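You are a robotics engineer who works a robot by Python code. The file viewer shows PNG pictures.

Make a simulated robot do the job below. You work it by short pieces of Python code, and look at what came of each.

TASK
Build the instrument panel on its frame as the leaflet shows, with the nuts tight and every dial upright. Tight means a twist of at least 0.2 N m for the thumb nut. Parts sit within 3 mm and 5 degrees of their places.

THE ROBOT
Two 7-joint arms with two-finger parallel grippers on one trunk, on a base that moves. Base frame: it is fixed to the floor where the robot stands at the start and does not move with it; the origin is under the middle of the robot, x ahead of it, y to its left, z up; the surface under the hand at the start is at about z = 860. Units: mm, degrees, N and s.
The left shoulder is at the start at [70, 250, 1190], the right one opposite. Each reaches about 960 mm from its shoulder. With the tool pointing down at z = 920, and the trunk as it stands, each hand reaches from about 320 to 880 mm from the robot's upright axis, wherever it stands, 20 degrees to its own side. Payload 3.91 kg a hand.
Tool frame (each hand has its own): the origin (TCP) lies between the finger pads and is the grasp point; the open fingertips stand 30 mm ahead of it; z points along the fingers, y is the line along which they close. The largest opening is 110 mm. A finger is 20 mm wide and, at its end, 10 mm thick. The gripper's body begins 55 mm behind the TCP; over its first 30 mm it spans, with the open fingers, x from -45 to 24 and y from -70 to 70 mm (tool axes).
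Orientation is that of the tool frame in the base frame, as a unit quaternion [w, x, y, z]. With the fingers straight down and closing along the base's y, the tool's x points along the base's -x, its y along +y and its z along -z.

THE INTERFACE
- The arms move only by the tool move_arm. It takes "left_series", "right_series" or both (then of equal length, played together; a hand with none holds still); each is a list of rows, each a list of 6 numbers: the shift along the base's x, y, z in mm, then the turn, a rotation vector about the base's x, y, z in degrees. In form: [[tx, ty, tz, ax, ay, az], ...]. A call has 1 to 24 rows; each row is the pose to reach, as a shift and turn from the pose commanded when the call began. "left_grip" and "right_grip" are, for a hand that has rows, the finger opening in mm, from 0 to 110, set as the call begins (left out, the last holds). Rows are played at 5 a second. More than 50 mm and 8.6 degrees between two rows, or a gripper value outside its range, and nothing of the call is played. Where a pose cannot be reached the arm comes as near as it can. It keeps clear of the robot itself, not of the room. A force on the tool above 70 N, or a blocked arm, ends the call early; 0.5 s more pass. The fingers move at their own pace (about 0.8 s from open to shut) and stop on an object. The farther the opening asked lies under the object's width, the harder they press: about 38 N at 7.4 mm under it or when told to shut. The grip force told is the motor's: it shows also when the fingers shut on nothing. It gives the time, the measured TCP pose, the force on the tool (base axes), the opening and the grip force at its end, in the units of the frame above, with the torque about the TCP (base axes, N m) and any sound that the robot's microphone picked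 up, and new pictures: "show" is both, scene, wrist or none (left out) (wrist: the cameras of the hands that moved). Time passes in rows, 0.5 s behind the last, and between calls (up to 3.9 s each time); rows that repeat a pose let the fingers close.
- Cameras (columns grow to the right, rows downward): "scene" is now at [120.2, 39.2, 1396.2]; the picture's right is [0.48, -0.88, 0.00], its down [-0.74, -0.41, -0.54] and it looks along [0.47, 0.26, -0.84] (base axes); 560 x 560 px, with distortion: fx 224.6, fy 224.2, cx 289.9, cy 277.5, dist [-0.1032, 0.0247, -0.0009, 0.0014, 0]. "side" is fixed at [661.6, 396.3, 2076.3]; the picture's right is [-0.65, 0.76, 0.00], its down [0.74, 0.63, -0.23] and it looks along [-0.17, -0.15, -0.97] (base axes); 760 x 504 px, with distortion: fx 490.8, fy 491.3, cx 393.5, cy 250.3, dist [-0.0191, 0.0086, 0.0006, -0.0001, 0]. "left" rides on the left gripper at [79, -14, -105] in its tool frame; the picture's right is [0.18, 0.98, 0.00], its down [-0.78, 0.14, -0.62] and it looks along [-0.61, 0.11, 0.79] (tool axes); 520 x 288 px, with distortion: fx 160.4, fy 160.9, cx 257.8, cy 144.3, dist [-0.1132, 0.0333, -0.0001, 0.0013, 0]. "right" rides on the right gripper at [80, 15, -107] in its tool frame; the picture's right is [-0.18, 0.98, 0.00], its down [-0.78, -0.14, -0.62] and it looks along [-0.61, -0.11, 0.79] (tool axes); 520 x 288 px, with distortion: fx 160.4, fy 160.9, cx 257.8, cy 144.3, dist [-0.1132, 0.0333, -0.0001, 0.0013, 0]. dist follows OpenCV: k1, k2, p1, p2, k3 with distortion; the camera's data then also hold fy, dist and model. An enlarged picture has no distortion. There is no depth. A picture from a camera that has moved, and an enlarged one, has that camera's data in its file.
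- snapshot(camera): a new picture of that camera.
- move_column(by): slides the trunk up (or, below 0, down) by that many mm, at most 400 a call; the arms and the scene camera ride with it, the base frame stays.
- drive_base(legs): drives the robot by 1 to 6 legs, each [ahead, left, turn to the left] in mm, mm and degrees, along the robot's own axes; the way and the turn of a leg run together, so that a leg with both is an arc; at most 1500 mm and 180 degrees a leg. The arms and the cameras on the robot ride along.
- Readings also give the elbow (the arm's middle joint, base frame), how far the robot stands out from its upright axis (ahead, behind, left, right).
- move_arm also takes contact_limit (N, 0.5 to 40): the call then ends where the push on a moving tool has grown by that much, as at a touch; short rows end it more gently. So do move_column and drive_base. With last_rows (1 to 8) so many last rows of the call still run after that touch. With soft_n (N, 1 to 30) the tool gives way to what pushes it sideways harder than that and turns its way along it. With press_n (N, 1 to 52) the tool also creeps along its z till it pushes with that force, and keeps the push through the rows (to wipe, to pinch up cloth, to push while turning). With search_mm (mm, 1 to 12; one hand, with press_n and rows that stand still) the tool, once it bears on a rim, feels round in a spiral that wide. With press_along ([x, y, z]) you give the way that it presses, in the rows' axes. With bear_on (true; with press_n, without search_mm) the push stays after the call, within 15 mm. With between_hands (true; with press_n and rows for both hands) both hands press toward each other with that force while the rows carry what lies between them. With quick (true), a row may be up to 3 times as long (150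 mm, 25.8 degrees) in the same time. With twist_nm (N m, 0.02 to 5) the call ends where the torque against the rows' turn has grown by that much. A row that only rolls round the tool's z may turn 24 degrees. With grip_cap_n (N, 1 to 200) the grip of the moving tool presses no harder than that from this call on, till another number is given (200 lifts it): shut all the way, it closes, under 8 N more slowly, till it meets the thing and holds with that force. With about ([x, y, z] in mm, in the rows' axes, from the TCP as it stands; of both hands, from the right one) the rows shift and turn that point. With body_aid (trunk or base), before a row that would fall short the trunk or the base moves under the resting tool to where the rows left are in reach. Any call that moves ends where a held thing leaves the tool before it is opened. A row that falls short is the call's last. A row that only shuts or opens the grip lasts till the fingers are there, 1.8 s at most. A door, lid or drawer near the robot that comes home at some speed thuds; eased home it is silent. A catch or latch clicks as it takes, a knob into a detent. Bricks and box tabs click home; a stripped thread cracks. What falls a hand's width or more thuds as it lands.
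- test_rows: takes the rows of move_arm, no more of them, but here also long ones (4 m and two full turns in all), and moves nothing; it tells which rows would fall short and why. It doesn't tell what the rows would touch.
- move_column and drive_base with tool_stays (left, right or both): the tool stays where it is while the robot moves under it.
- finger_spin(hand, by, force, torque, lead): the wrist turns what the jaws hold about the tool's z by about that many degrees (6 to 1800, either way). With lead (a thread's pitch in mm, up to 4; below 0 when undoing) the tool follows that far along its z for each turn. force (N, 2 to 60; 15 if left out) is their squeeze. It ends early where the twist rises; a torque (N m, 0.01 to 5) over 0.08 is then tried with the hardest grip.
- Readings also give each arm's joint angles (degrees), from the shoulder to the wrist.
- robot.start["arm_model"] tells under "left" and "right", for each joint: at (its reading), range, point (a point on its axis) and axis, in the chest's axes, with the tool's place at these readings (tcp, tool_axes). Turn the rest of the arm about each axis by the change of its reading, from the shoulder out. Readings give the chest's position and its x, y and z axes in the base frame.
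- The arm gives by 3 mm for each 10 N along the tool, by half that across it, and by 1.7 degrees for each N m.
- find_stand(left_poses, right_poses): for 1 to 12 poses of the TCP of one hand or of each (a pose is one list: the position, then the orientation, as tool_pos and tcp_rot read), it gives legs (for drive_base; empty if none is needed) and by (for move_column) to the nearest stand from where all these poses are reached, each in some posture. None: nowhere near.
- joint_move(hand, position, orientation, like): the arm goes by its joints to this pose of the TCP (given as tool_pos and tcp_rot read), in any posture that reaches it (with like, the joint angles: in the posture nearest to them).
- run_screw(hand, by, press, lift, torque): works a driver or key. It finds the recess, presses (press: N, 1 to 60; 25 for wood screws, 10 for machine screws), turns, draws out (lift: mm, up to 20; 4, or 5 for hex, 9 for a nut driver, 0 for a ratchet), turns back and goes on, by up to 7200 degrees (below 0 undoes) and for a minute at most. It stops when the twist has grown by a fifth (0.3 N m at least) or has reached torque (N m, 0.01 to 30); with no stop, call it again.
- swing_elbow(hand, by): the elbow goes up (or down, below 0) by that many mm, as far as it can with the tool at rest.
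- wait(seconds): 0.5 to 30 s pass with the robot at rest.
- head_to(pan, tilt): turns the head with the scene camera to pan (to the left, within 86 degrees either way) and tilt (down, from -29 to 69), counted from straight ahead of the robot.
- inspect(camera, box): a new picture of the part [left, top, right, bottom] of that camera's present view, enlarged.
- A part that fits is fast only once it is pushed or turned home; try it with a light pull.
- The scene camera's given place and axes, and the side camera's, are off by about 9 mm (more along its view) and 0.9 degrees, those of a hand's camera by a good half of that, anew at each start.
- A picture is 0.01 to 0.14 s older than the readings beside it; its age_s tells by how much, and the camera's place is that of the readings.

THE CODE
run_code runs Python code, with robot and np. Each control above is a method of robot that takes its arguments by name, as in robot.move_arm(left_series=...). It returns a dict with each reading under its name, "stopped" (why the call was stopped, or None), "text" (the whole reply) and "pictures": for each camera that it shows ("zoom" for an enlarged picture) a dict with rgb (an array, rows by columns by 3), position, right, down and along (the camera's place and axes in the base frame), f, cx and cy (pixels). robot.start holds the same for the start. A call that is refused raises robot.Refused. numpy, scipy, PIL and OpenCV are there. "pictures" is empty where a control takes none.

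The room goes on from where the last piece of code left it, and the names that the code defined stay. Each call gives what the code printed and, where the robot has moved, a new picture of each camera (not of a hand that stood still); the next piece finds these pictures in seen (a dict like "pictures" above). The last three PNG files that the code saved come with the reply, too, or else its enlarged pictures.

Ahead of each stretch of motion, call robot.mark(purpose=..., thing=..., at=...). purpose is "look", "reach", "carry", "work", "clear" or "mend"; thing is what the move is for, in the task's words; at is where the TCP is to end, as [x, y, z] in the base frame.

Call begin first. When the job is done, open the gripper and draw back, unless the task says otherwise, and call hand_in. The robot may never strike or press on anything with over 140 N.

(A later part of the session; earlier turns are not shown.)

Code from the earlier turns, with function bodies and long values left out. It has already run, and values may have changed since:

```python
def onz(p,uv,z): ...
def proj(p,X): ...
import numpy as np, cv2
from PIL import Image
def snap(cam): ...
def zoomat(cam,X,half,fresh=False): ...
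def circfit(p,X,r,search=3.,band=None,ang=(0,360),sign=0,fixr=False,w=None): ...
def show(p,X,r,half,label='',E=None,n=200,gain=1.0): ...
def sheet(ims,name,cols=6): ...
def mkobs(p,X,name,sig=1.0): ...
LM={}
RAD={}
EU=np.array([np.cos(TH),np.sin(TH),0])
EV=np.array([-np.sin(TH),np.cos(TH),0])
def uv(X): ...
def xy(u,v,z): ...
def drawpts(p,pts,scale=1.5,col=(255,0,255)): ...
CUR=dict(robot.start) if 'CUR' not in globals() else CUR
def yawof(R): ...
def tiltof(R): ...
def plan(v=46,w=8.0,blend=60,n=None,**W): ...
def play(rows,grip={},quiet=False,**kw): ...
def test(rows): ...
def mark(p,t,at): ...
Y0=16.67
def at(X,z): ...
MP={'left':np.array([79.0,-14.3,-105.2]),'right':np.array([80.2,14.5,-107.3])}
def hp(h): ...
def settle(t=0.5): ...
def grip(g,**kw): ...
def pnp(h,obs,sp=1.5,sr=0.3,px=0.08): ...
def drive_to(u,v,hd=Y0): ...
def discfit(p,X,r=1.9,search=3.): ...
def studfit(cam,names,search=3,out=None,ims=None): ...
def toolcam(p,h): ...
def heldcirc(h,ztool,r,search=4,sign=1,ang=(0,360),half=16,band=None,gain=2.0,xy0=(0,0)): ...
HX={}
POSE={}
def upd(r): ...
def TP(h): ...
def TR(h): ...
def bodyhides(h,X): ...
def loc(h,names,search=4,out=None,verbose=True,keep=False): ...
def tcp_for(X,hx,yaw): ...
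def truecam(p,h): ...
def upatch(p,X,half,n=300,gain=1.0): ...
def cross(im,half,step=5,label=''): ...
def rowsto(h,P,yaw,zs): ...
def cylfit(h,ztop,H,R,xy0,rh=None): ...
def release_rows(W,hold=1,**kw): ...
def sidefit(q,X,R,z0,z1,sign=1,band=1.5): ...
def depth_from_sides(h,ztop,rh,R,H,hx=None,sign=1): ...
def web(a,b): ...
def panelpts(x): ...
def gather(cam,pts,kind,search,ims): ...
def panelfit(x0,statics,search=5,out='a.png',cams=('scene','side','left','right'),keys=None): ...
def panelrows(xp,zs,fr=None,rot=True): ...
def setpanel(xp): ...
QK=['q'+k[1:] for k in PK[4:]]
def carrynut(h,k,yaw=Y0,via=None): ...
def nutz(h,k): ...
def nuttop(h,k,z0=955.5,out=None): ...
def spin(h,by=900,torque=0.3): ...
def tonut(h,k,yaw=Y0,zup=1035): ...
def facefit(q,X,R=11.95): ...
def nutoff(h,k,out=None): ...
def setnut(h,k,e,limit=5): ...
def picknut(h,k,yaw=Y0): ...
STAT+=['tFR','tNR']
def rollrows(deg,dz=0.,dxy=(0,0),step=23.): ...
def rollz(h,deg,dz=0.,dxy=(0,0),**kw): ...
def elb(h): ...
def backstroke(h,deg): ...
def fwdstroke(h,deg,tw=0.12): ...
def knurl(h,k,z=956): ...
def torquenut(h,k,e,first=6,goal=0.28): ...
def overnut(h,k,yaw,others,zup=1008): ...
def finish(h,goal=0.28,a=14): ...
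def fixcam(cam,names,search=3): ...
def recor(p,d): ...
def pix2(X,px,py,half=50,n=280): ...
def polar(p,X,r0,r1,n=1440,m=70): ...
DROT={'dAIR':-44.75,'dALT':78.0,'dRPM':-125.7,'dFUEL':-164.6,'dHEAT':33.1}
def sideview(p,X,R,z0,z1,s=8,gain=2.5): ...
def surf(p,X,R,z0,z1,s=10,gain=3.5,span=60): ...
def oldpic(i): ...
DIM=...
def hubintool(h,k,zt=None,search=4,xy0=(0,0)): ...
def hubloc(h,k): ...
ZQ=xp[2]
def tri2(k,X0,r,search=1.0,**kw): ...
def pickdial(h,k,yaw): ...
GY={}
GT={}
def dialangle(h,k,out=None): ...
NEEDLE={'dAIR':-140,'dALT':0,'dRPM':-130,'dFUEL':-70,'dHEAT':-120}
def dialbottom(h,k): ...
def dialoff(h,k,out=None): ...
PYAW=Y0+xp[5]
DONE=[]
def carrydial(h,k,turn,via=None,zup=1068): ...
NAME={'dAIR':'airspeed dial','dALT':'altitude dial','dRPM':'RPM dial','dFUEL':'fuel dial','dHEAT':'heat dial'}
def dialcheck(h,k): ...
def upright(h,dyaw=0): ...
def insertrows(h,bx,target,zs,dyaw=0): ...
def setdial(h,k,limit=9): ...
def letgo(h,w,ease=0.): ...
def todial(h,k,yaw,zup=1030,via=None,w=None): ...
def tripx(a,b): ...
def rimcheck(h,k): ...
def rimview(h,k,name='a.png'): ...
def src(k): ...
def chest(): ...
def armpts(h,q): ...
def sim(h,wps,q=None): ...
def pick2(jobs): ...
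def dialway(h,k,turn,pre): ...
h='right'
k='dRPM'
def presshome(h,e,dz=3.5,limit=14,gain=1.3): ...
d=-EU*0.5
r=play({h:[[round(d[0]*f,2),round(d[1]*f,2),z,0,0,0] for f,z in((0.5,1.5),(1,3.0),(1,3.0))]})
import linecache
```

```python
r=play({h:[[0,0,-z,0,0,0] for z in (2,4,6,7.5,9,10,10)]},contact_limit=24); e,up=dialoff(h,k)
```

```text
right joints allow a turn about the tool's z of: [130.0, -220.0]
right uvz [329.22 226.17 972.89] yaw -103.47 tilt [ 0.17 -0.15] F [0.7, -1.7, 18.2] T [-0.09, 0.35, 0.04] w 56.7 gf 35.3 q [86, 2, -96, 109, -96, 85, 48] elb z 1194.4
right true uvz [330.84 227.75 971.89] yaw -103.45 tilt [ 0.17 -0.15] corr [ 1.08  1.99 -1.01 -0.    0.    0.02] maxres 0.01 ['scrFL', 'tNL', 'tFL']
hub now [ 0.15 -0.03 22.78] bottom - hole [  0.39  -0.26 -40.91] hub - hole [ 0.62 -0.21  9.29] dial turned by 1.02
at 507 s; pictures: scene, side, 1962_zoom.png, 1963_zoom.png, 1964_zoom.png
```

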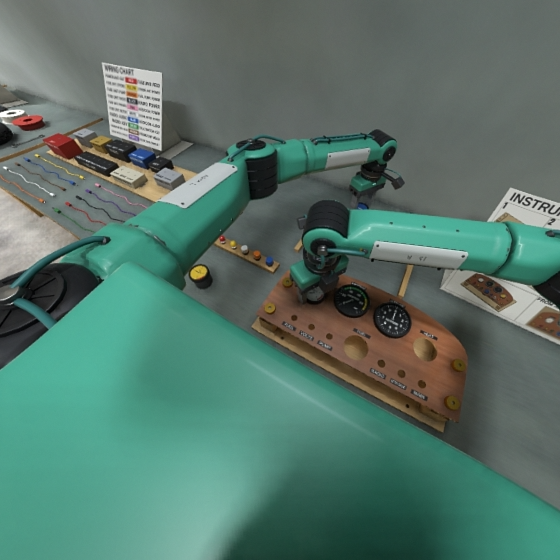

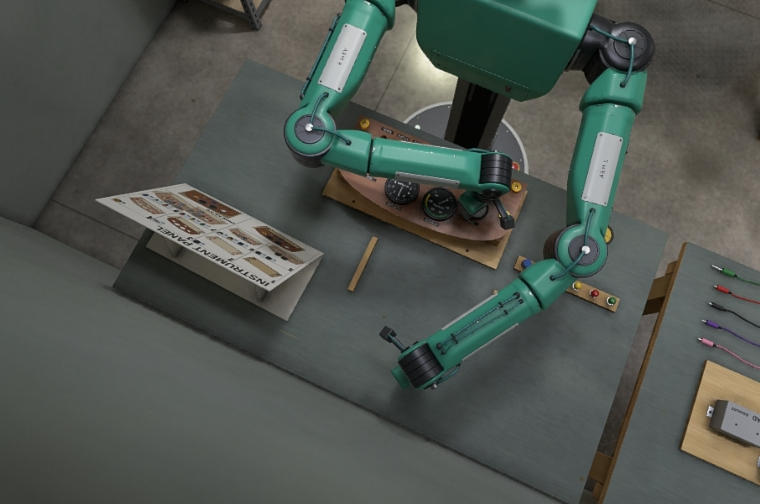

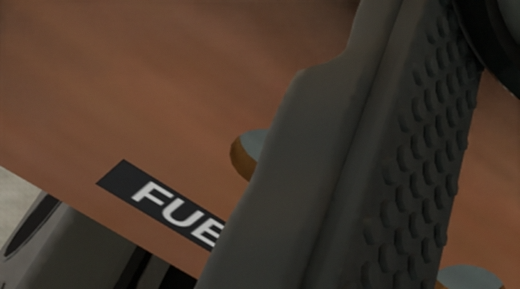

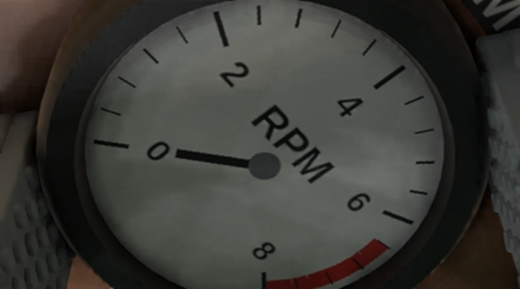

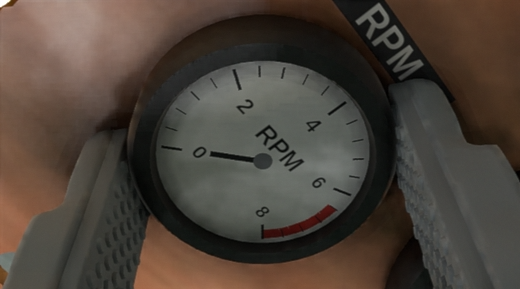

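```python
print({q:round(RAD[q],2) for q in QK}, RAD['dAIR'],RAD['dRPM'])
dsc=fixcam('scene',['scrNL','scrNR','tFR','tNR','tNL','qL1','qL2','qL3','qB1','qB2','qB3'])
def tri3(X0,r,search=1.5,cams=('side','scene','right'),disc=True):
    obs=[]; ims=[]
    for cam in cams:
        p=zoomat(cam,X0,max(r+6,12))
        if p is None: continue
        if cam=='scene': p=recor(p,dsc)
        if cam in('left','right'): p=truecam(p,cam)
        if disc: X,r2,res=discfit(p,X0,r,search)
        else: X,r2,res,E=circfit(p,X0,r,search=search,w=[1,-1,0])
        print(cam,uv(X).round(2),round(r2,2),round(res,3),'view',uv((X-p['position'])/(p['position'][2]-X[2])).round(2))
        obs.append((p['position'],(X-p['position'])/np.linalg.norm(X-p['position']))); ims.append(show(p,X,r2,r+5,cam,n=180))
    A=sum(np.eye(3)-np.outer(v,v) for _,v in obs); return np.linalg.solve(A,sum((np.eye(3)-np.outer(v,v))@o for o,v in obs)),ims
I=[]
for kk in('dAIR','dALT'):
    X,im=tri3(at(LM['q'+kk[1:]],949.2),RAD[kk],cams=('side','scene')); I+=im; print(kk,(uv(X)-uv(LM['q'+kk[1:]])).round(2))
for kk in('qHEAT','qFUEL','qB1'):
    X,im=tri3(LM[kk],RAD[kk],cams=('side','scene'),disc=False); I+=im; print(kk,(uv(X)-uv(LM[kk])).round(2))
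sheet(I,'a.png')
```

```text
{'qL1': np.float64(7.15), 'qL2': np.float64(7.16), 'qL3': np.float64(7.17), 'qB1': np.float64(8.16), 'qB2': np.float64(8.14), 'qB3': np.float64(8.14), 'qRPM': np.float64(26.74), 'qAIR': np.float64(40.73), 'qALT': np.float64(40.71), 'qHEAT': np.float64(26.73), 'qFUEL': np.float64(26.72)} 3.3 2.07
scene fix [ 0.13 -0.08 -0.24  0.01  0.   -0.01] 11 0.027
side [358.32 140.92 949.2 ] 3.29 0.055 view [-0.35 -0.05 -1.  ]
scene [357.39 141.   949.2 ] 3.31 0.057 view [ 0.6  -0.02 -1.  ]
dAIR [-0.07 -0.08  8.42]
side [358.03  41.03 949.2 ] 3.29 0.054 view [-0.35 -0.13 -1.  ]
scene [357.19  41.07 949.2 ] 3.3 0.058 view [ 0.6  -0.23 -1.  ]
dALT [0.   0.02 8.51]
side [328.95 -47.67 939.8 ] 26.73 0.536 view [-0.37 -0.21 -1.  ]
scene [329.5 -46.1 939.8] 26.78 0.049 view [ 0.53 -0.41 -1.  ]
qHEAT [-0.25 -0.77  0.28]
side [261.69  91.97 939.83] 26.61 0.418 view [-0.43 -0.09 -1.  ]
scene [259.85  91.25 939.83] 26.73 0.07 view [ 0.38 -0.12 -1.  ]
qFUEL [ 0.81  0.2  -2.23]
side [252.37  30.34 939.82] 8.59 0.652 view [-0.44 -0.14 -1.  ]
scene [253.74  31.21 939.82] 8.3 0.07 view [ 0.37 -0.25 -1.  ]
qB1 [-0.59 -0.16  1.53]
at 507 s; pictures: a.png
```

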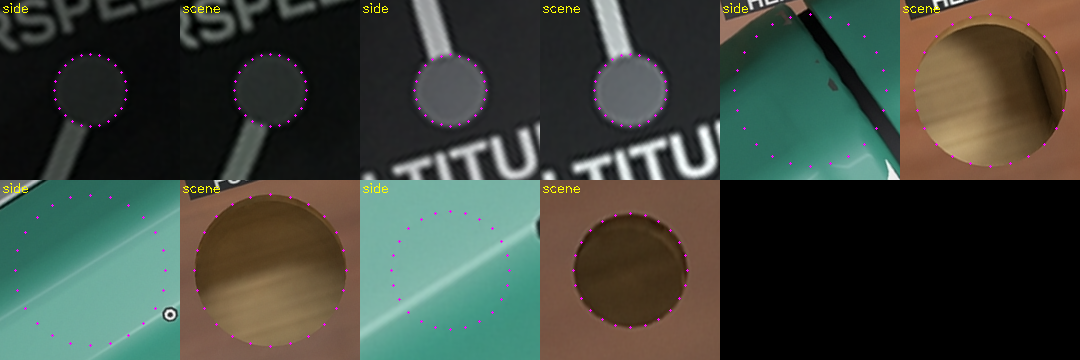

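```python
p=recor(zoomat('scene',at(LM['qRPM'],948),45),dsc)
t=np.radians(np.arange(0,360,10)); U=np.c_[np.cos(t),np.sin(t),0*t]
im=drawpts(p,np.r_[LM['qRPM']+29*U,[at(LM['qRPM'],948.25)]],1.6); Image.fromarray(np.clip(im*2.0,0,255).astype(np.uint8)).save('a.png')
p=recor(zoomat('scene',at(LM['qAIR'],948),55),dsc)
im=drawpts(p,np.r_[LM['qAIR']+43*U,[at(LM['qAIR'],948.25)]],1.6); Image.fromarray(np.clip(im*2.0,0,255).astype(np.uint8)).save('b.png')
B=LM['qRPM']; c=TP(h)+TR(h)@MP[h]; dd=at(c-B,0); dd/=np.linalg.norm(dd)
p=truecam(zoomat(h,B+dd*24+[0,0,3],18),h); im=drawpts(p,B+29*U,2.5); Image.fromarray(np.clip(im*2.6,0,255).astype(np.uint8)).save('c.png')
X,im=tri3(at(LM['qRPM'],948.6),RAD['dRPM'],cams=('scene','right')); print((uv(X)-uv(LM['qRPM'])).round(2))
```

```text
scene [331.63 228.22 948.6 ] 2.1 0.057 view [ 0.54  0.17 -1.  ]
right [330.76 227.69 948.6 ] 2.11 0.019 view [-0.4  -0.49 -1.  ]
[ 0.87 -0.03  9.66]
at 507 s; pictures: a.png, b.png, c.png
```

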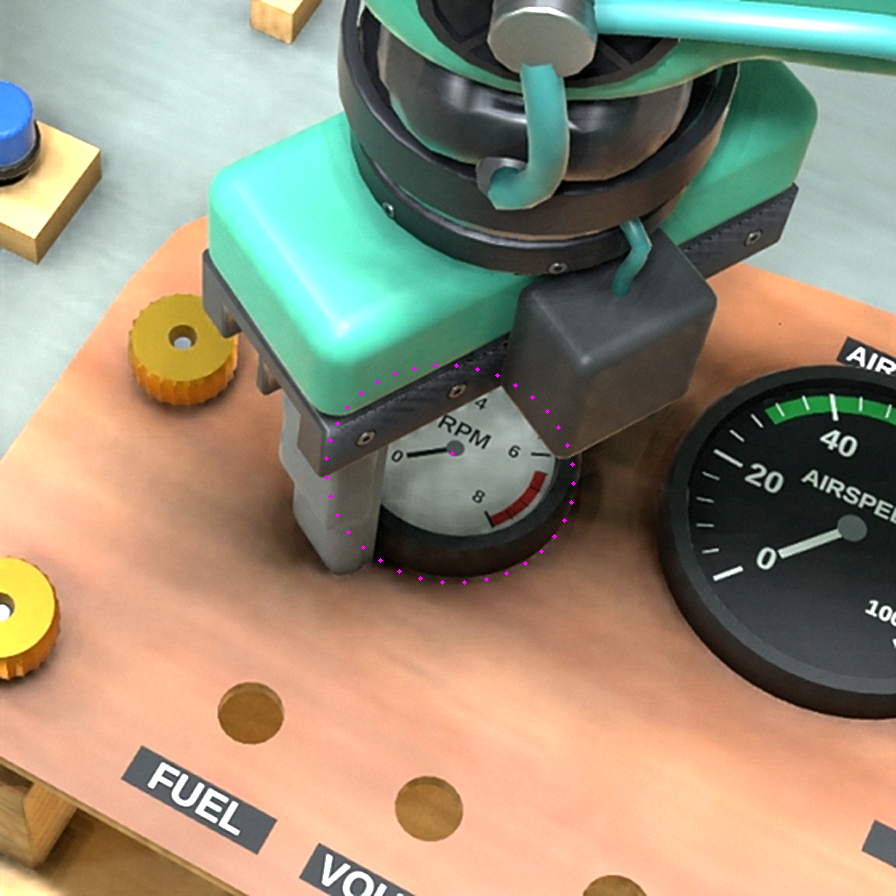

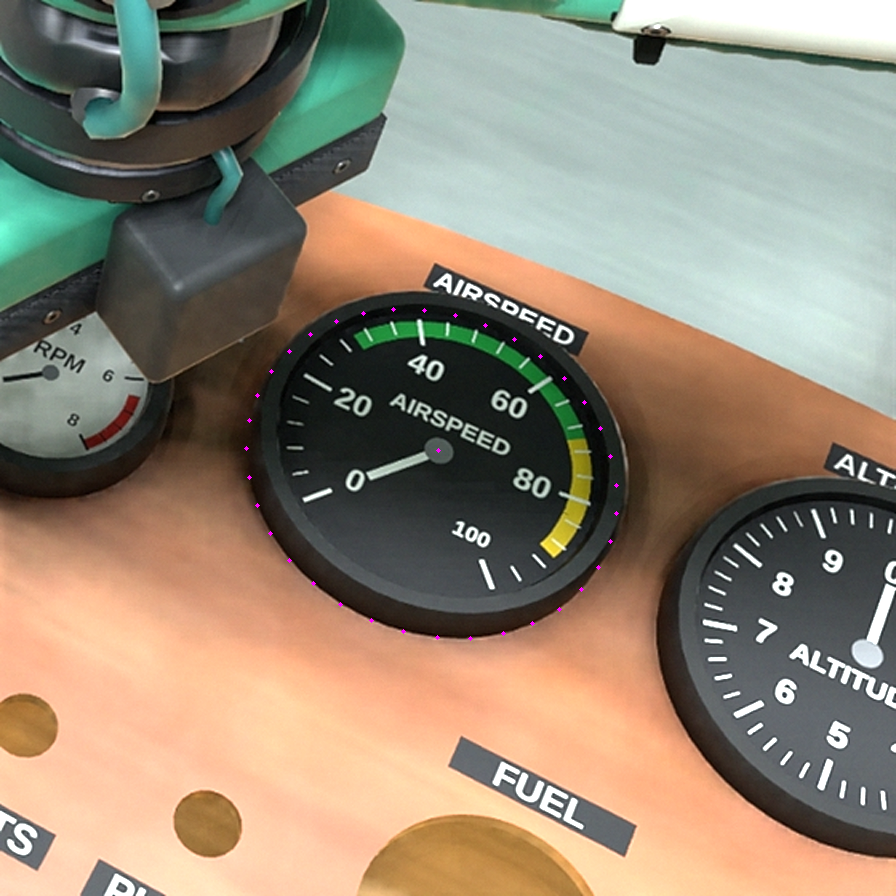

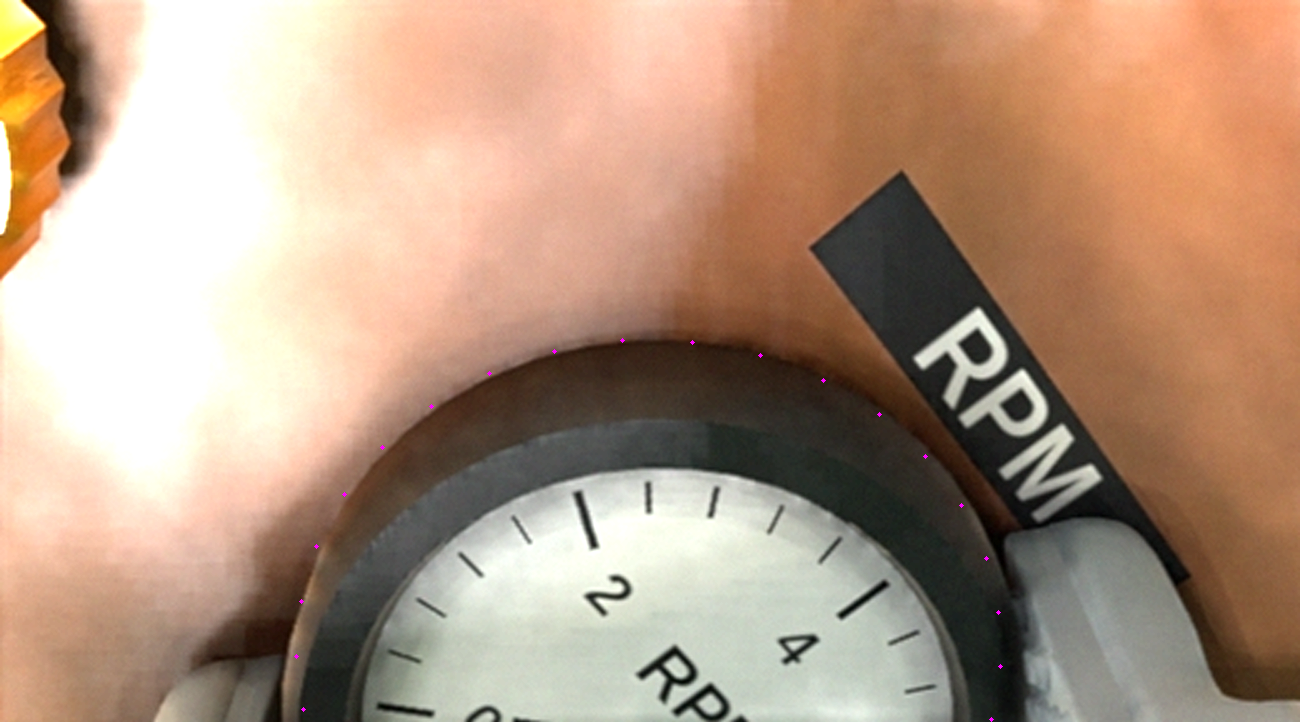

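```python
w=CUR[h+'_width']/2; P,R=TP(h),TR(h)
ims=[]
for sgn in(1,-1):
    C=P+R@[8,sgn*(w+4),27]; p=truecam(zoomat(h,C,12),h); sc_=1.3
    im=np.clip(cv2.resize(p['rgb'],None,fx=sc_,fy=sc_,interpolation=cv2.INTER_CUBIC)*2.4,0,255).astype(np.uint8)
    for zt,col in((30,(255,0,255)),((P[2]-ZQ),(0,255,255))):
        for yy in(0,2.5,5,7.5,10):
            for xx in(10,):
                u=(proj(p,P+R@[xx,sgn*(w+yy),zt])[0]+.5)*sc_-.5; cv2.circle(im,tuple(int(round(a)) for a in u),2,col,-1)
    ims.append(im)
Image.fromarray(np.vstack(ims)).save('a.png')
sg=1 if uv(R@[0,1,0])[0]<0 else -1
C=P+R@[0,sg*(w+5),27]; p=recor(zoomat('scene',C,18),dsc); sc_=1.5
im=np.clip(cv2.resize(p['rgb'],None,fx=sc_,fy=sc_,interpolation=cv2.INTER_CUBIC)*2.0,0,255).astype(np.uint8)
for zt,col in((30,(255,0,255)),((P[2]-ZQ),(0,255,255))):
    for xx,yy in[(-10,0),(-10,5),(-10,10),(-5,10),(0,10),(5,10),(10,10)]:
        u=(proj(p,P+R@[xx,sg*(w+yy),zt])[0]+.5)*sc_-.5; cv2.circle(im,tuple(int(round(a)) for a in u),2,col,-1)
Image.fromarray(im).save('b.png'); print(P[2]-ZQ,MP)
```

```text
32.06481167448794 {'left': array([  79. ,  -14.3, -105.2]), 'right': array([  80.2,   14.5, -107.3])}
at 507 s; pictures: a.png, b.png
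```

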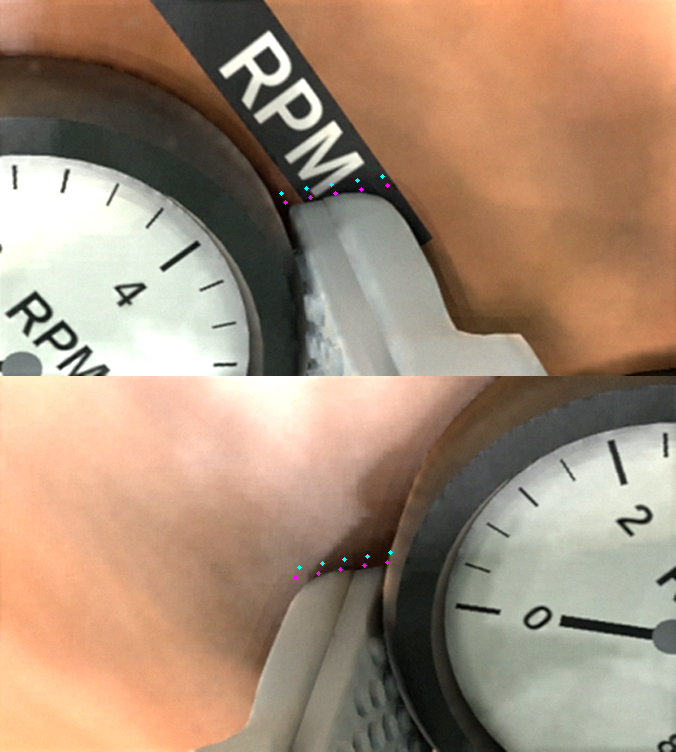

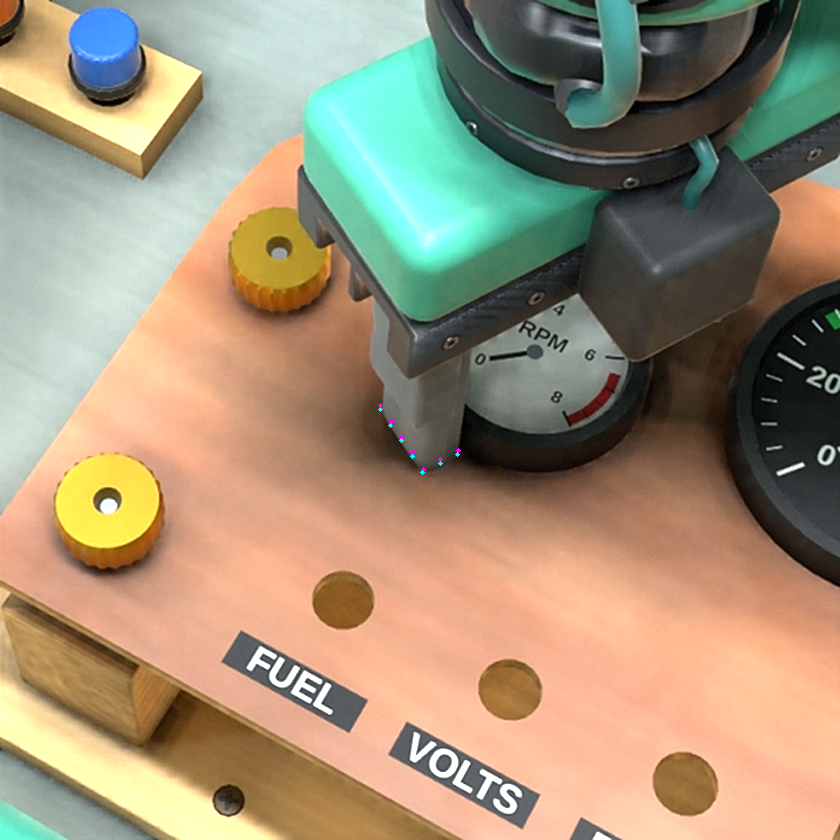

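```python
mark('mend','RPM dial',at(LM['qRPM'],975))
r=play({'right':[[0,0,3,0,0,0],[0,0,6.5,0,0,0]]})
r=play({'right':[[0,0,0,0,0,0],[0,0,2,0,0,0],[0,0,3.2,0,0,0]],'left':[[0,0,0,0,0,0],[0,0,2.5,0,0,0],[0,0,4.2,0,0,0]]},grip={'right':66,'left':66})
nm=STAT+[q for q in QK if 'd'+q[1:] not in DONE and q!='qRPM']
loc('right',nm,search=4); hubloc('left','dFUEL')
dsc=fixcam('scene',['scrNL','scrNR','tFR','tNR','tNL','qL1','qL2','qL3','qB1','qB2','qB3'])
X,im=tri3(at(LM['qRPM'],948.6),RAD['dRPM'],cams=('scene','right')); print((uv(X)-uv(LM['qRPM'])).round(2))
```

```text
right joints allow a turn about the tool's z of: [130.0, -220.0]
right uvz [329.13 226.16 972.95] yaw -103.50 tilt [ 0.14 -0.29] F [-0.7, -0.2, 2.0] T [-0.02, 0.15, 0.03] w 56.5 gf 35.0 q [86, 2, -96, 109, -96, 85, 48] elb z 1194.4
left joints allow a turn about the tool's z of: [260.0, -80.0] | right joints allow a turn about the tool's z of: [130.0, -220.0]
right uvz [329.09 227.01 974.95] yaw -103.46 tilt [ 0.15 -0.44] F [-0.8, -0.1, 0.7] T [-0.02, 0.03, 0.01] w 65.8 gf 0.2 q [86, 1, -96, 109, -96, 86, 48] elb z 1198.1
left uvz [730.18 244.31 935.14] yaw 76.79 tilt [-0.1   0.34] F [0.1, -0.6, 0.5] T [-0.01, 0.02, -0.01] w 65.6 gf 0.2 q [81, 13, -86, 46, 83, -85, 94] elb z 1167.1
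right true uvz [330.9  228.18 973.61] yaw -103.60 tilt [ 0.21 -0.55] corr [ 1.36  1.45 -1.2   0.06 -0.11 -0.13] maxres 0.01 ['scrFL', 'tFL']
hub r 2.10 res 0.02 tcp - hub [-0.01  0.25 25.72] yaw 76.72
scene fix [-0.05  0.23 -0.04  0.03  0.02 -0.03] 10 0.029
scene [330.56 227.77 948.6 ] 2.08 0.067 view [ 0.54  0.17 -1.  ]
right [331.03 228.31 948.6 ] 2.07 0.018 view [-0.39 -0.48 -1.  ]
[ 0.57 -0.18  8.17]
at 509 s; pictures: scene, right, left, side, 2020_zoom.png, 2021_zoom.png, 2022_zoom.png
```

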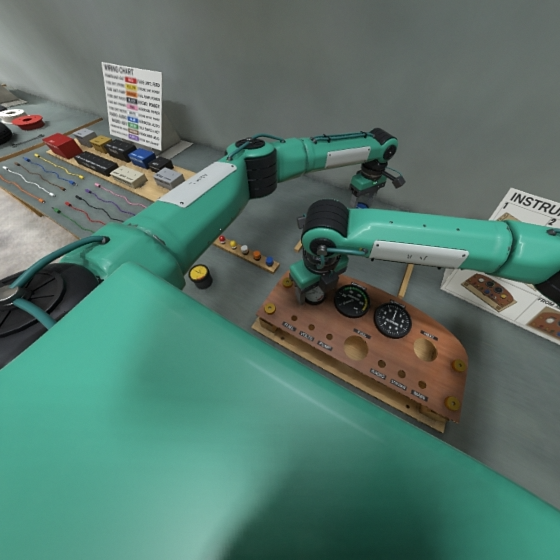

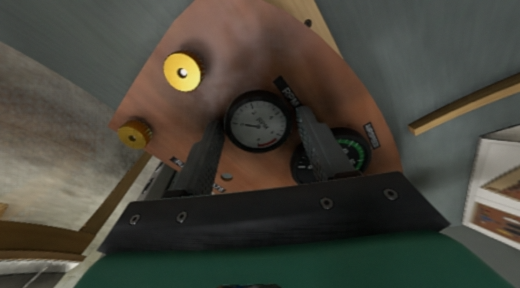

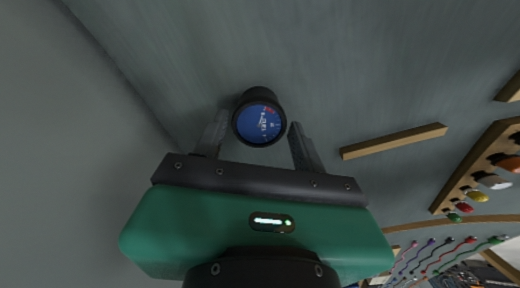

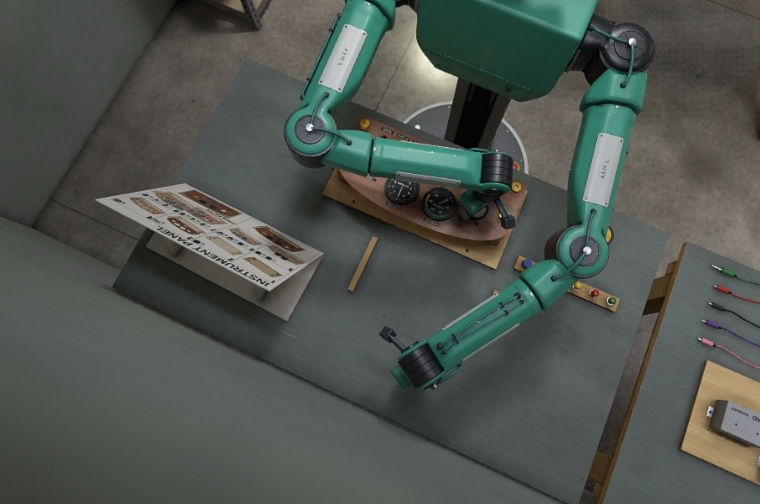

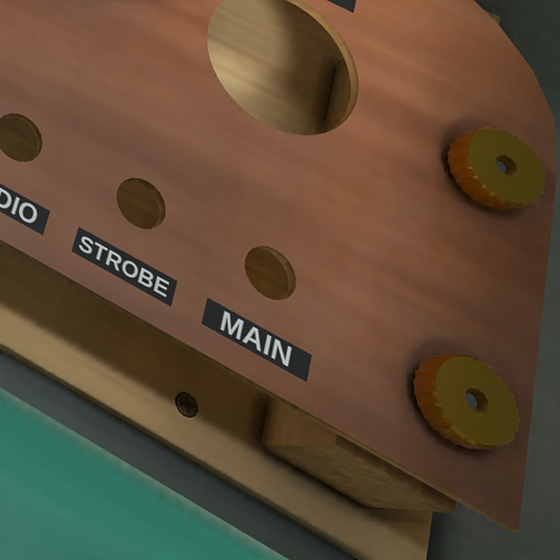

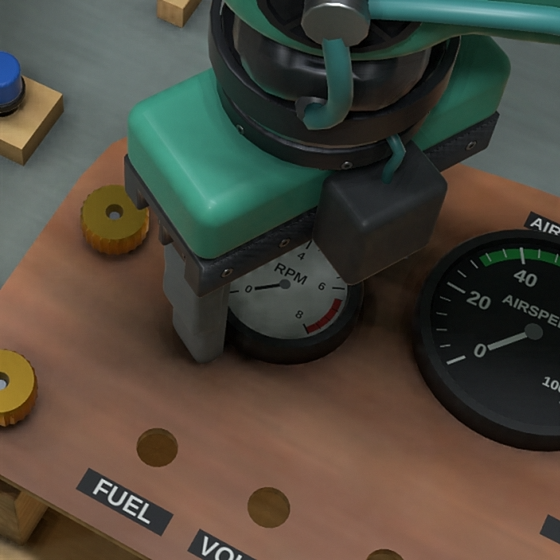

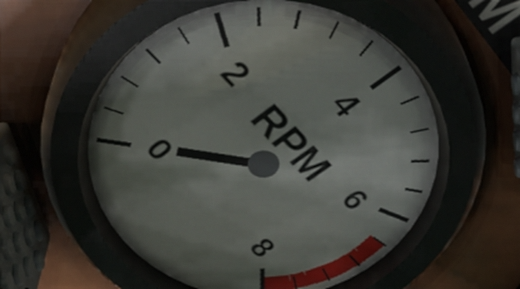

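```python
z1=TP('left')[2]-LM['dFUEL'][2]
r=grip({'right':47,'left':47})
hl='left'; zs=[z1,TP(hl)[2]-LM['dFUEL'][2],CUR['left_tool_pos'][2]-LM['dFUEL'][2]]; print(zs)
Xh,r2,res,im=hubintool(hl,'dFUEL',float(np.mean(zs))); HX[hl]=Xh; GY[hl]=yawof(TR(hl)); GT[hl]=TR(hl).T@[0,0,-1.]; print('fuel hub in tool',Xh.round(2),r2,res)
if 'heard' not in r:
    mark('work','RPM dial',at(LM['qRPM'],973))
    r=play({'right':[[0,0,-z,0,0,0] for z in (1.5,3,4,4)]},contact_limit=12)
loc('right',nm,search=4)
X,im=tri3(at(LM['qRPM'],948.0),RAD['dRPM'],cams=('scene','right')); print((uv(X)-uv(LM['qRPM'])).round(2))
```

```text
left joints allow a turn about the tool's z of: [260.0, -80.0] | right joints allow a turn about the tool's z of: [130.0, -220.0] | heard: snap
right uvz [327.51 226.43 973.87] yaw -103.48 tilt [ 0.09 -0.37] F [-3.5, 0.1, 0.2] T [0.0, -0.02, -0.05] w 56.4 gf 37.8 q [86, 1, -96, 109, -96, 86, 48] elb z 1197.0
left uvz [730.07 244.87 934.87] yaw 76.84 tilt [-0.15  0.39] F [-0.4, 0.4, -0.4] T [0.05, 0.0, 0.0] w 56.6 gf 37.3 q [81, 13, -86, 46, 83, -85, 93] elb z 1163.3
[np.float64(25.715146103938196), np.float64(26.166044135925517), np.float64(26.0)]
fuel hub in tool [ 0.45  0.02 25.96] 2.0900102932377087 0.031177277748556165
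right true uvz [329.9  228.14 973.6 ] yaw -103.62 tilt [ 0.16 -0.58] corr [ 1.6   2.11 -0.06  0.07 -0.21 -0.14] maxres 0.00 ['scrFL', 'tFL']
scene [330.45 227.93 948.  ] 2.08 0.063 view [ 0.54  0.17 -1.  ]
right [330.15 228.07 948.  ] 2.09 0.019 view [-0.39 -0.48 -1.  ]
[ 0.02 -0.1   8.33]
at 510 s; pictures: scene, right, left, side, 2033_zoom.png, 2035_zoom.png, 2036_zoom.png
```

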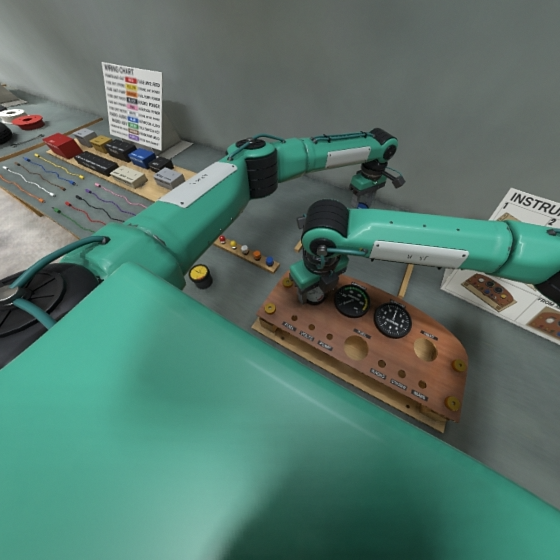

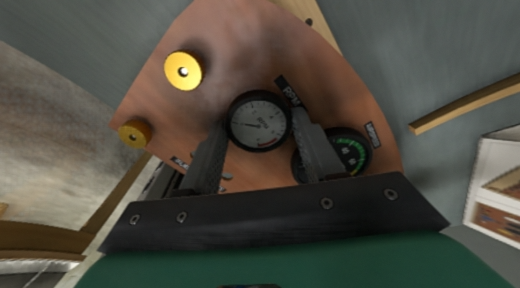

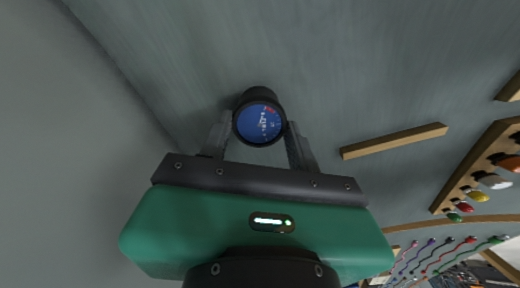

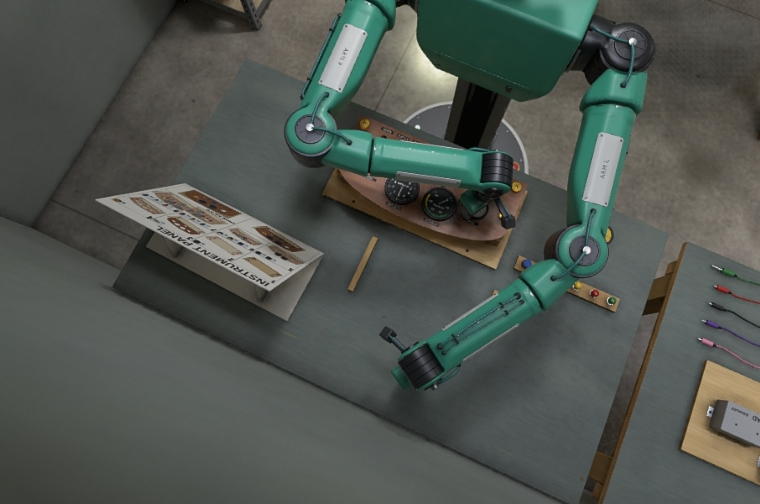

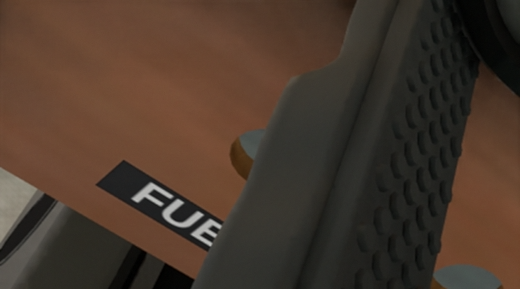

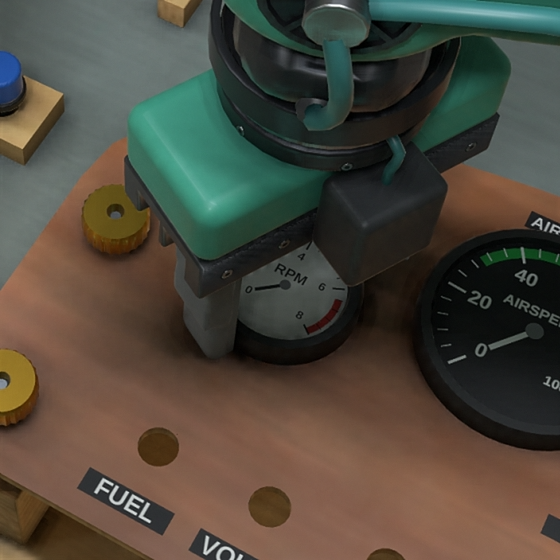

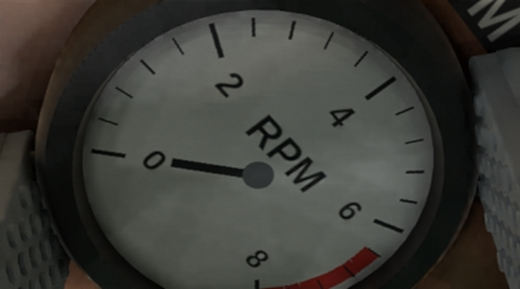

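```python
sd=snap('side'); print('wall foot',uv(onz(sd,(177,0),0)[0]).round(0),uv(onz(sd,(33,225),0)[0]).round(0))
for kk in('dRPM','dFUEL','dHEAT'): DIM[kk]['tcp']=934.7
LM['dRPM']=at(LM['qRPM'],948.05); LM['dAIR']=at(LM['qAIR'],948.25); LM['dALT']=at(LM['qALT'],948.25); DONE.append('dRPM')
STAT+=['dAIR','dALT','dRPM']; print(STAT)
h='left'; k='dFUEL'; P=TP(h); y=yawof(TR(h))
wp=dialway(h,k,DROT[k],lambda zc,yaw:[(at(P,1000),y-4),(xy(620,235,zc),y-45),(xy(420,180,zc),y-118)])
r1=plan(v=42,w=8.3,blend=[40,60,60,24],**{h:wp}); n=len(r1[h]); print(n)
PR=TP('right'); yr=yawof(TR('right'))
r2=plan(blend=[18,60],right=[(at(PR,1030),yr),(xy(380,60,1060),yr+25),(xy(440,-290,1075),Y0-40)]); print(len(r2['right']))
r2['right']+= [r2['right'][-1]]*(n-len(r2['right']))
for a,b in zip(r1['left'],r2['right']): print(uv(P+a[:3]).round(0),round(a[5]),uv(PR+b[:3]).round(0),round(b[5]))
_=sim('right',[(xy(440,-290,1075),Y0-40)])
```

```text
wall foot [ -413. -1511.     0.] [  863. -1509.     0.]
['scrFL', 'scrFR', 'scrNL', 'scrNR', 'tFR', 'tNR', 'tNL', 'tFL', 'dAIR', 'dALT', 'dRPM']
25
16
[730. 245. 948.] -1 [330. 228. 988.] 0
[728. 245. 977.] -3 [ 330.  227. 1020.] 0
[ 712.  243. 1007.] -11 [ 341.  190. 1037.] 6
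[ 691.  241. 1021.] -19 [ 354.  148. 1044.] 12
[ 670.  239. 1032.] -26 [ 366.  106. 1052.] 18
[ 648.  237. 1042.] -34 [ 377.   63. 1058.] 25
[ 627.  234. 1050.] -42 [ 387.   20. 1062.] 31
[ 605.  230. 1055.] -50 [ 394.  -24. 1064.] 38
[ 584.  225. 1058.] -58 [ 402.  -68. 1065.] 45
[ 562.  219. 1059.] -66 [ 409. -112. 1067.] 52
[ 540.  213. 1059.] -74 [ 417. -156. 1069.] 59
[ 518.  207. 1059.] -82 [ 425. -200. 1071.] 66
[ 497.  201. 1059.] -90 [ 432. -244. 1073.] 73
[ 475.  195. 1059.] -98 [ 437. -272. 1074.] 77
[ 453.  188. 1059.] -106 [ 439. -287. 1075.] 80
[ 429.  180. 1059.] -114 [ 440. -290. 1075.] 80
[ 405.  170. 1059.] -122 [ 440. -290. 1075.] 80
[ 380.  157. 1059.] -130 [ 440. -290. 1075.] 80
[ 353.  142. 1059.] -138 [ 440. -290. 1075.] 80
[ 326.  127. 1059.] -146 [ 440. -290. 1075.] 80
[ 298.  112. 1059.] -154 [ 440. -290. 1075.] 80
[ 271.   97. 1057.] -162 [ 440. -290. 1075.] 80
[ 260.   91. 1038.] -165 [ 440. -290. 1075.] 80
[ 260.   91. 1024.] -165 [ 440. -290. 1075.] 80
[ 260.   91. 1021.] -165 [ 440. -290. 1075.] 80
right [ 440. -290. 1075.] yaw -40 q [ 98.  73. -93. 115. -86.  94. -99.] e 0.0 elbow [ 149. -518. 1241.] wrist [ 440. -290. 1265.]
at 510 s; pictures: none, as the robot has not moved
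```

```python
mark('clear','RPM dial',xy(440,-290,1075)); r=grip({'right':68})
PR=TP('right'); yr=yawof(TR('right'))
r2=plan(blend=[18,60],right=[(at(PR,1030),yr),(xy(380,60,1060),yr+25),(xy(440,-290,1075),Y0-40)])
r2['right']+= [r2['right'][-1]]*(24-len(r2['right']))
P=TP(h); y=yawof(TR(h))
wp=dialway(h,k,DROT[k],lambda zc,yaw:[(at(P,1000),y-6),(xy(620,235,zc),y-48),(xy(420,180,zc),y-118)])
r1=plan(v=42,w=8.5,blend=[40,60,60,24],n=24,**{h:wp})
A=np.array([[0]*6]+r1[h]); print(len(r1[h]),np.linalg.norm(np.diff(A[:,:3],axis=0),axis=1).max(),np.abs(np.diff(A[:,5])).max())
rows={**r1,**r2}
if len(r1[h])==24 and np.abs(np.diff(A[:,5])).max()<8.58:
    test(rows); mark('carry',NAME[k],at(LM['qFUEL'],974))
    r=play(rows); r=settle(); print(elb(h))
    e,up=dialoff(h,k,out='b.png'); rimview(h,k)
```

```text
right joints allow a turn about the tool's z of: [130.0, -220.0]
right uvz [328.66 226.12 975.87] yaw -103.45 tilt [ 0.01 -0.55] F [0.1, 0.0, 0.3] T [0.0, -0.02, 0.0] w 67.3 gf 0.0 q [86, 2, -96, 109, -96, 86, 48] elb z 1199.3
24 33.37231722550894 8.262000000000004
every row is in reach
left joints allow a turn about the tool's z of: [180.0, -160.0] | right joints allow a turn about the tool's z of: [270.0, -70.0]
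left uvz [ 260.03   91.19 1019.27] yaw -87.65 tilt [-0.28  0.37] F [0.5, -0.5, -1.2] T [0.01, -0.03, -0.04] w 56.6 gf 37.7 q [86, 13, -88, 131, 88, -93, 14] elb z 1189.6
right uvz [ 440.3  -289.54 1073.83] yaw -23.54 tilt [0.3 0.2] F [0.7, 0.0, 0.6] T [-0.02, -0.02, -0.01] w 67.3 gf 0.0 q [95, 73, -88, 115, -86, 95, -98] elb z 1232.2
[ 412.  428. 1190.]
left true uvz [ 260.62   91.57 1019.97] yaw -87.60 tilt [-0.14  0.17] corr [ 1.32  1.06 -0.16  0.14 -0.16  0.02] maxres 0.00 ['qL3']
hub now [ 0.45  0.01 25.96] bottom - hole [0.24 0.59 3.99] hub - hole [ 0.76  0.78 54.18] dial turned by -0.13
at 517 s; pictures: scene, right, left, side, b.png, a.png
```

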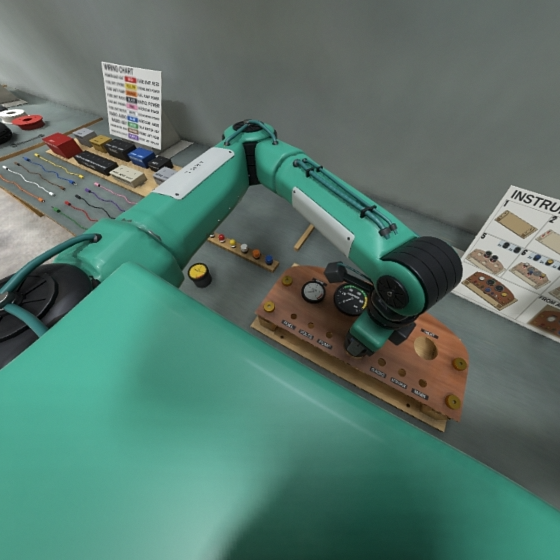

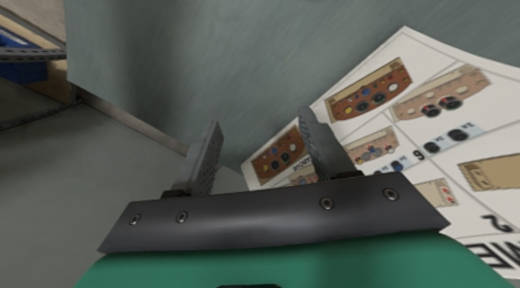

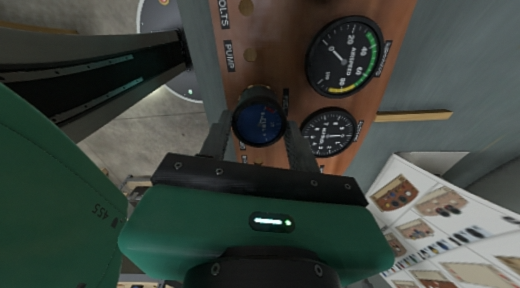

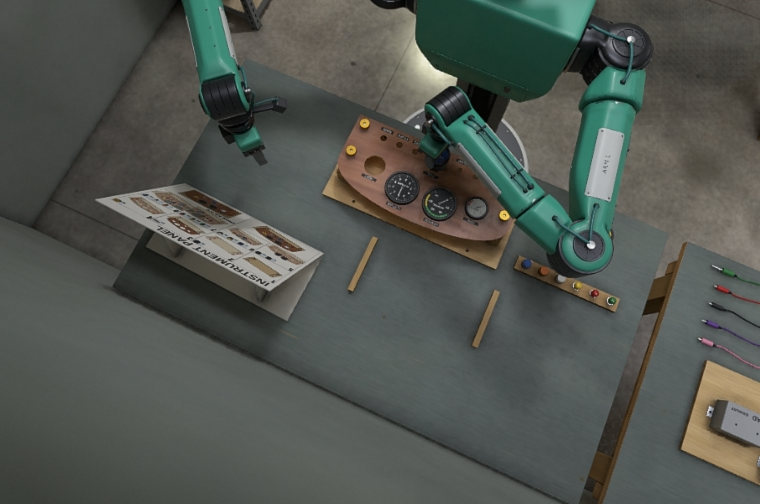

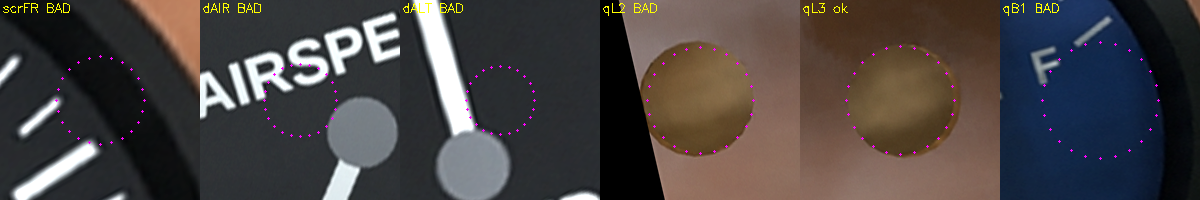

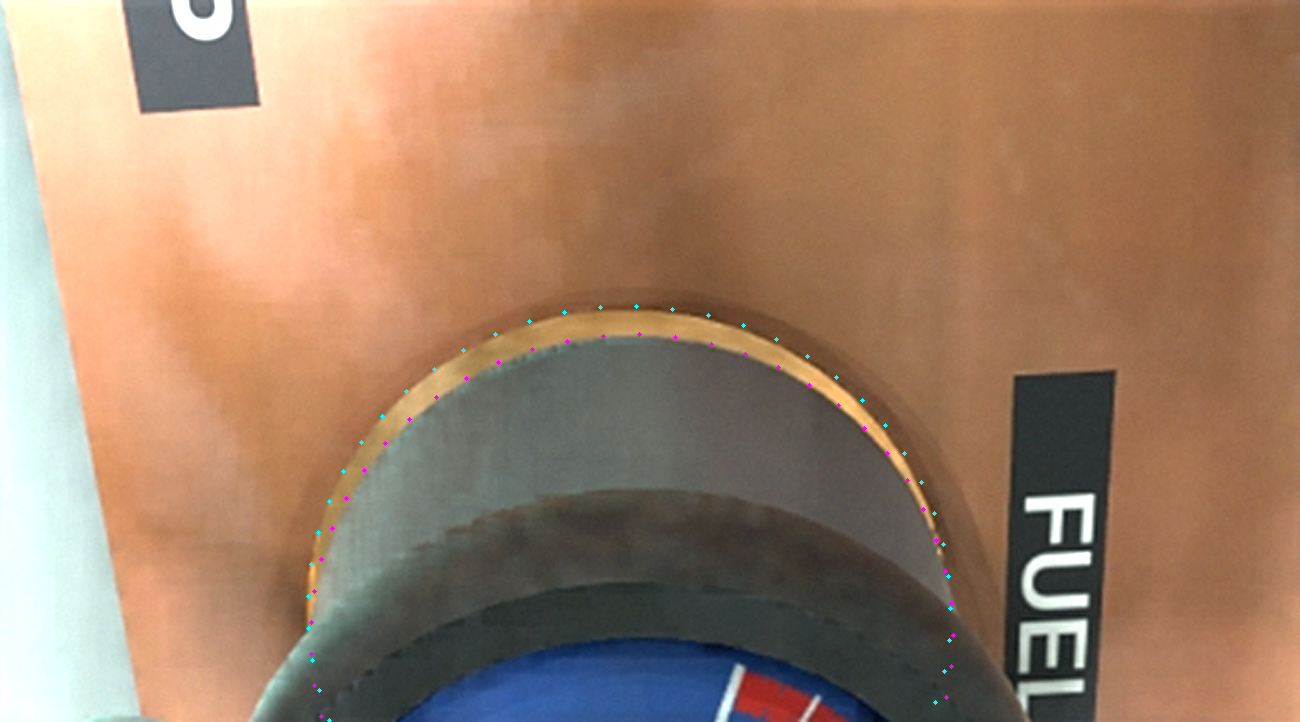

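```python
STAT=[s for s in STAT if s[0]!='d']
OPEN=[q for q in QK if 'd'+q[1:] not in DONE]
def inview(h,X,m=12):
    p=zoomat(h,X,m); return p
def loc2(h,skip=(),search=4.5,out=None,extra=()):
    obs=[]; ims=[]; used=[]
    for k in [d for d in DONE if d[0]=='d']+STAT+[q for q in OPEN if q not in skip and RAD[q]<10]+list(extra):
        try:
            if bodyhides(h,LM[k]): continue
            p=zoomat(h,LM[k],RAD[k]+search+5)
            if p is None: continue
            if k[0]=='d': X,r2,res=discfit(p,LM[k],RAD[k],search); ok=res<0.08 and abs(r2-RAD[k])<0.15
            else:
                X,r2,res,E=circfit(p,LM[k],RAD[k],search=search,**(dict(w=[1,-1,0]) if k[0]=='q' else dict(sign=1)))
                ok=res<0.09 and abs(r2-RAD[k])<0.25 and len(E)>62
        except Exception as ex: continue
        if out: ims.append(show(p,X,r2,RAD[k]+5,k+(' ok' if ok else ' BAD'),n=150,gain=1.5))
        if ok: obs.append(mkobs(p,X,k)); used.append(k)
    if out and ims: sheet(ims,out,8)
    if not obs: print('no marks'); return None
    P,R,x,e=pnp(h,obs); POSE[h]=(P,R)
    print(h,'true',uv(P).round(2),'yaw %.2f'%yawof(R),'tilt',np.round(tiltof(R),2),'res',np.round(np.max(np.abs(e)),2),used); return used
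def dialoff(h,k,out=None):
    loc2(h,out=out)
    Xh,r2,res,im=hubintool(h,k,HX[h][2],search=1.5,xy0=HX[h][:2])
    e=uv(TP(h)+TR(h)@dialbottom(h,k)-LM['q'+k[1:]]); t=uv(TP(h)+TR(h)@HX[h]-LM['q'+k[1:]])
    up=yawof(TR(h))-dialangle(h,k)+NEEDLE[k]-PYAW; up=(up+180)%360-180
    print('hub now',Xh.round(2),'bottom - hole',e.round(2),'hub - hole',t.round(2),'dial turned by %.2f'%up); return e,up
e,up=dialoff(h,k,out='b.png')
# uprightness from the ticks
def tickpic(p,X,r,name=None):
    im=np.ascontiguousarray(np.clip(polar(p,X,r*0.3,r,m=110)*1.8,0,255).astype(np.uint8))
    for a in range(0,360,10):
        cv2.line(im,(a*4,0),(a*4,8),(0,255,255),1)
        if a%20==0: cv2.putText(im,str(a),(a*4+2,16),0,.35,(0,255,255),1)
    return im
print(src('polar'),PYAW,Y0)
Xh=TP(h)+TR(h)@HX[h]
a1=tickpic(truecam(zoomat(h,Xh,28),h),Xh-[0,0,.6],27); a2=tickpic(zoomat('side',LM['dRPM'],30),LM['dRPM']-[0,0,.6],27)
Image.fromarray(np.vstack([a1,a2])).save('a.png')
```

```text
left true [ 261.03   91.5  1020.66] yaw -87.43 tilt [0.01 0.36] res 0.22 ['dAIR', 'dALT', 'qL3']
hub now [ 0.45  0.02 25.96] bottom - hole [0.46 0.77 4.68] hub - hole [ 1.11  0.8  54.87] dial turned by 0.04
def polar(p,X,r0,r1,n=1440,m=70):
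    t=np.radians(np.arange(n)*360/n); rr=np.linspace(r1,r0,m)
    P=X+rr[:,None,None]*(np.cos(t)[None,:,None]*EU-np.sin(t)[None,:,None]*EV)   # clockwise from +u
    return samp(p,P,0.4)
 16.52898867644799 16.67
at 517 s; pictures: b.png, a.png
```

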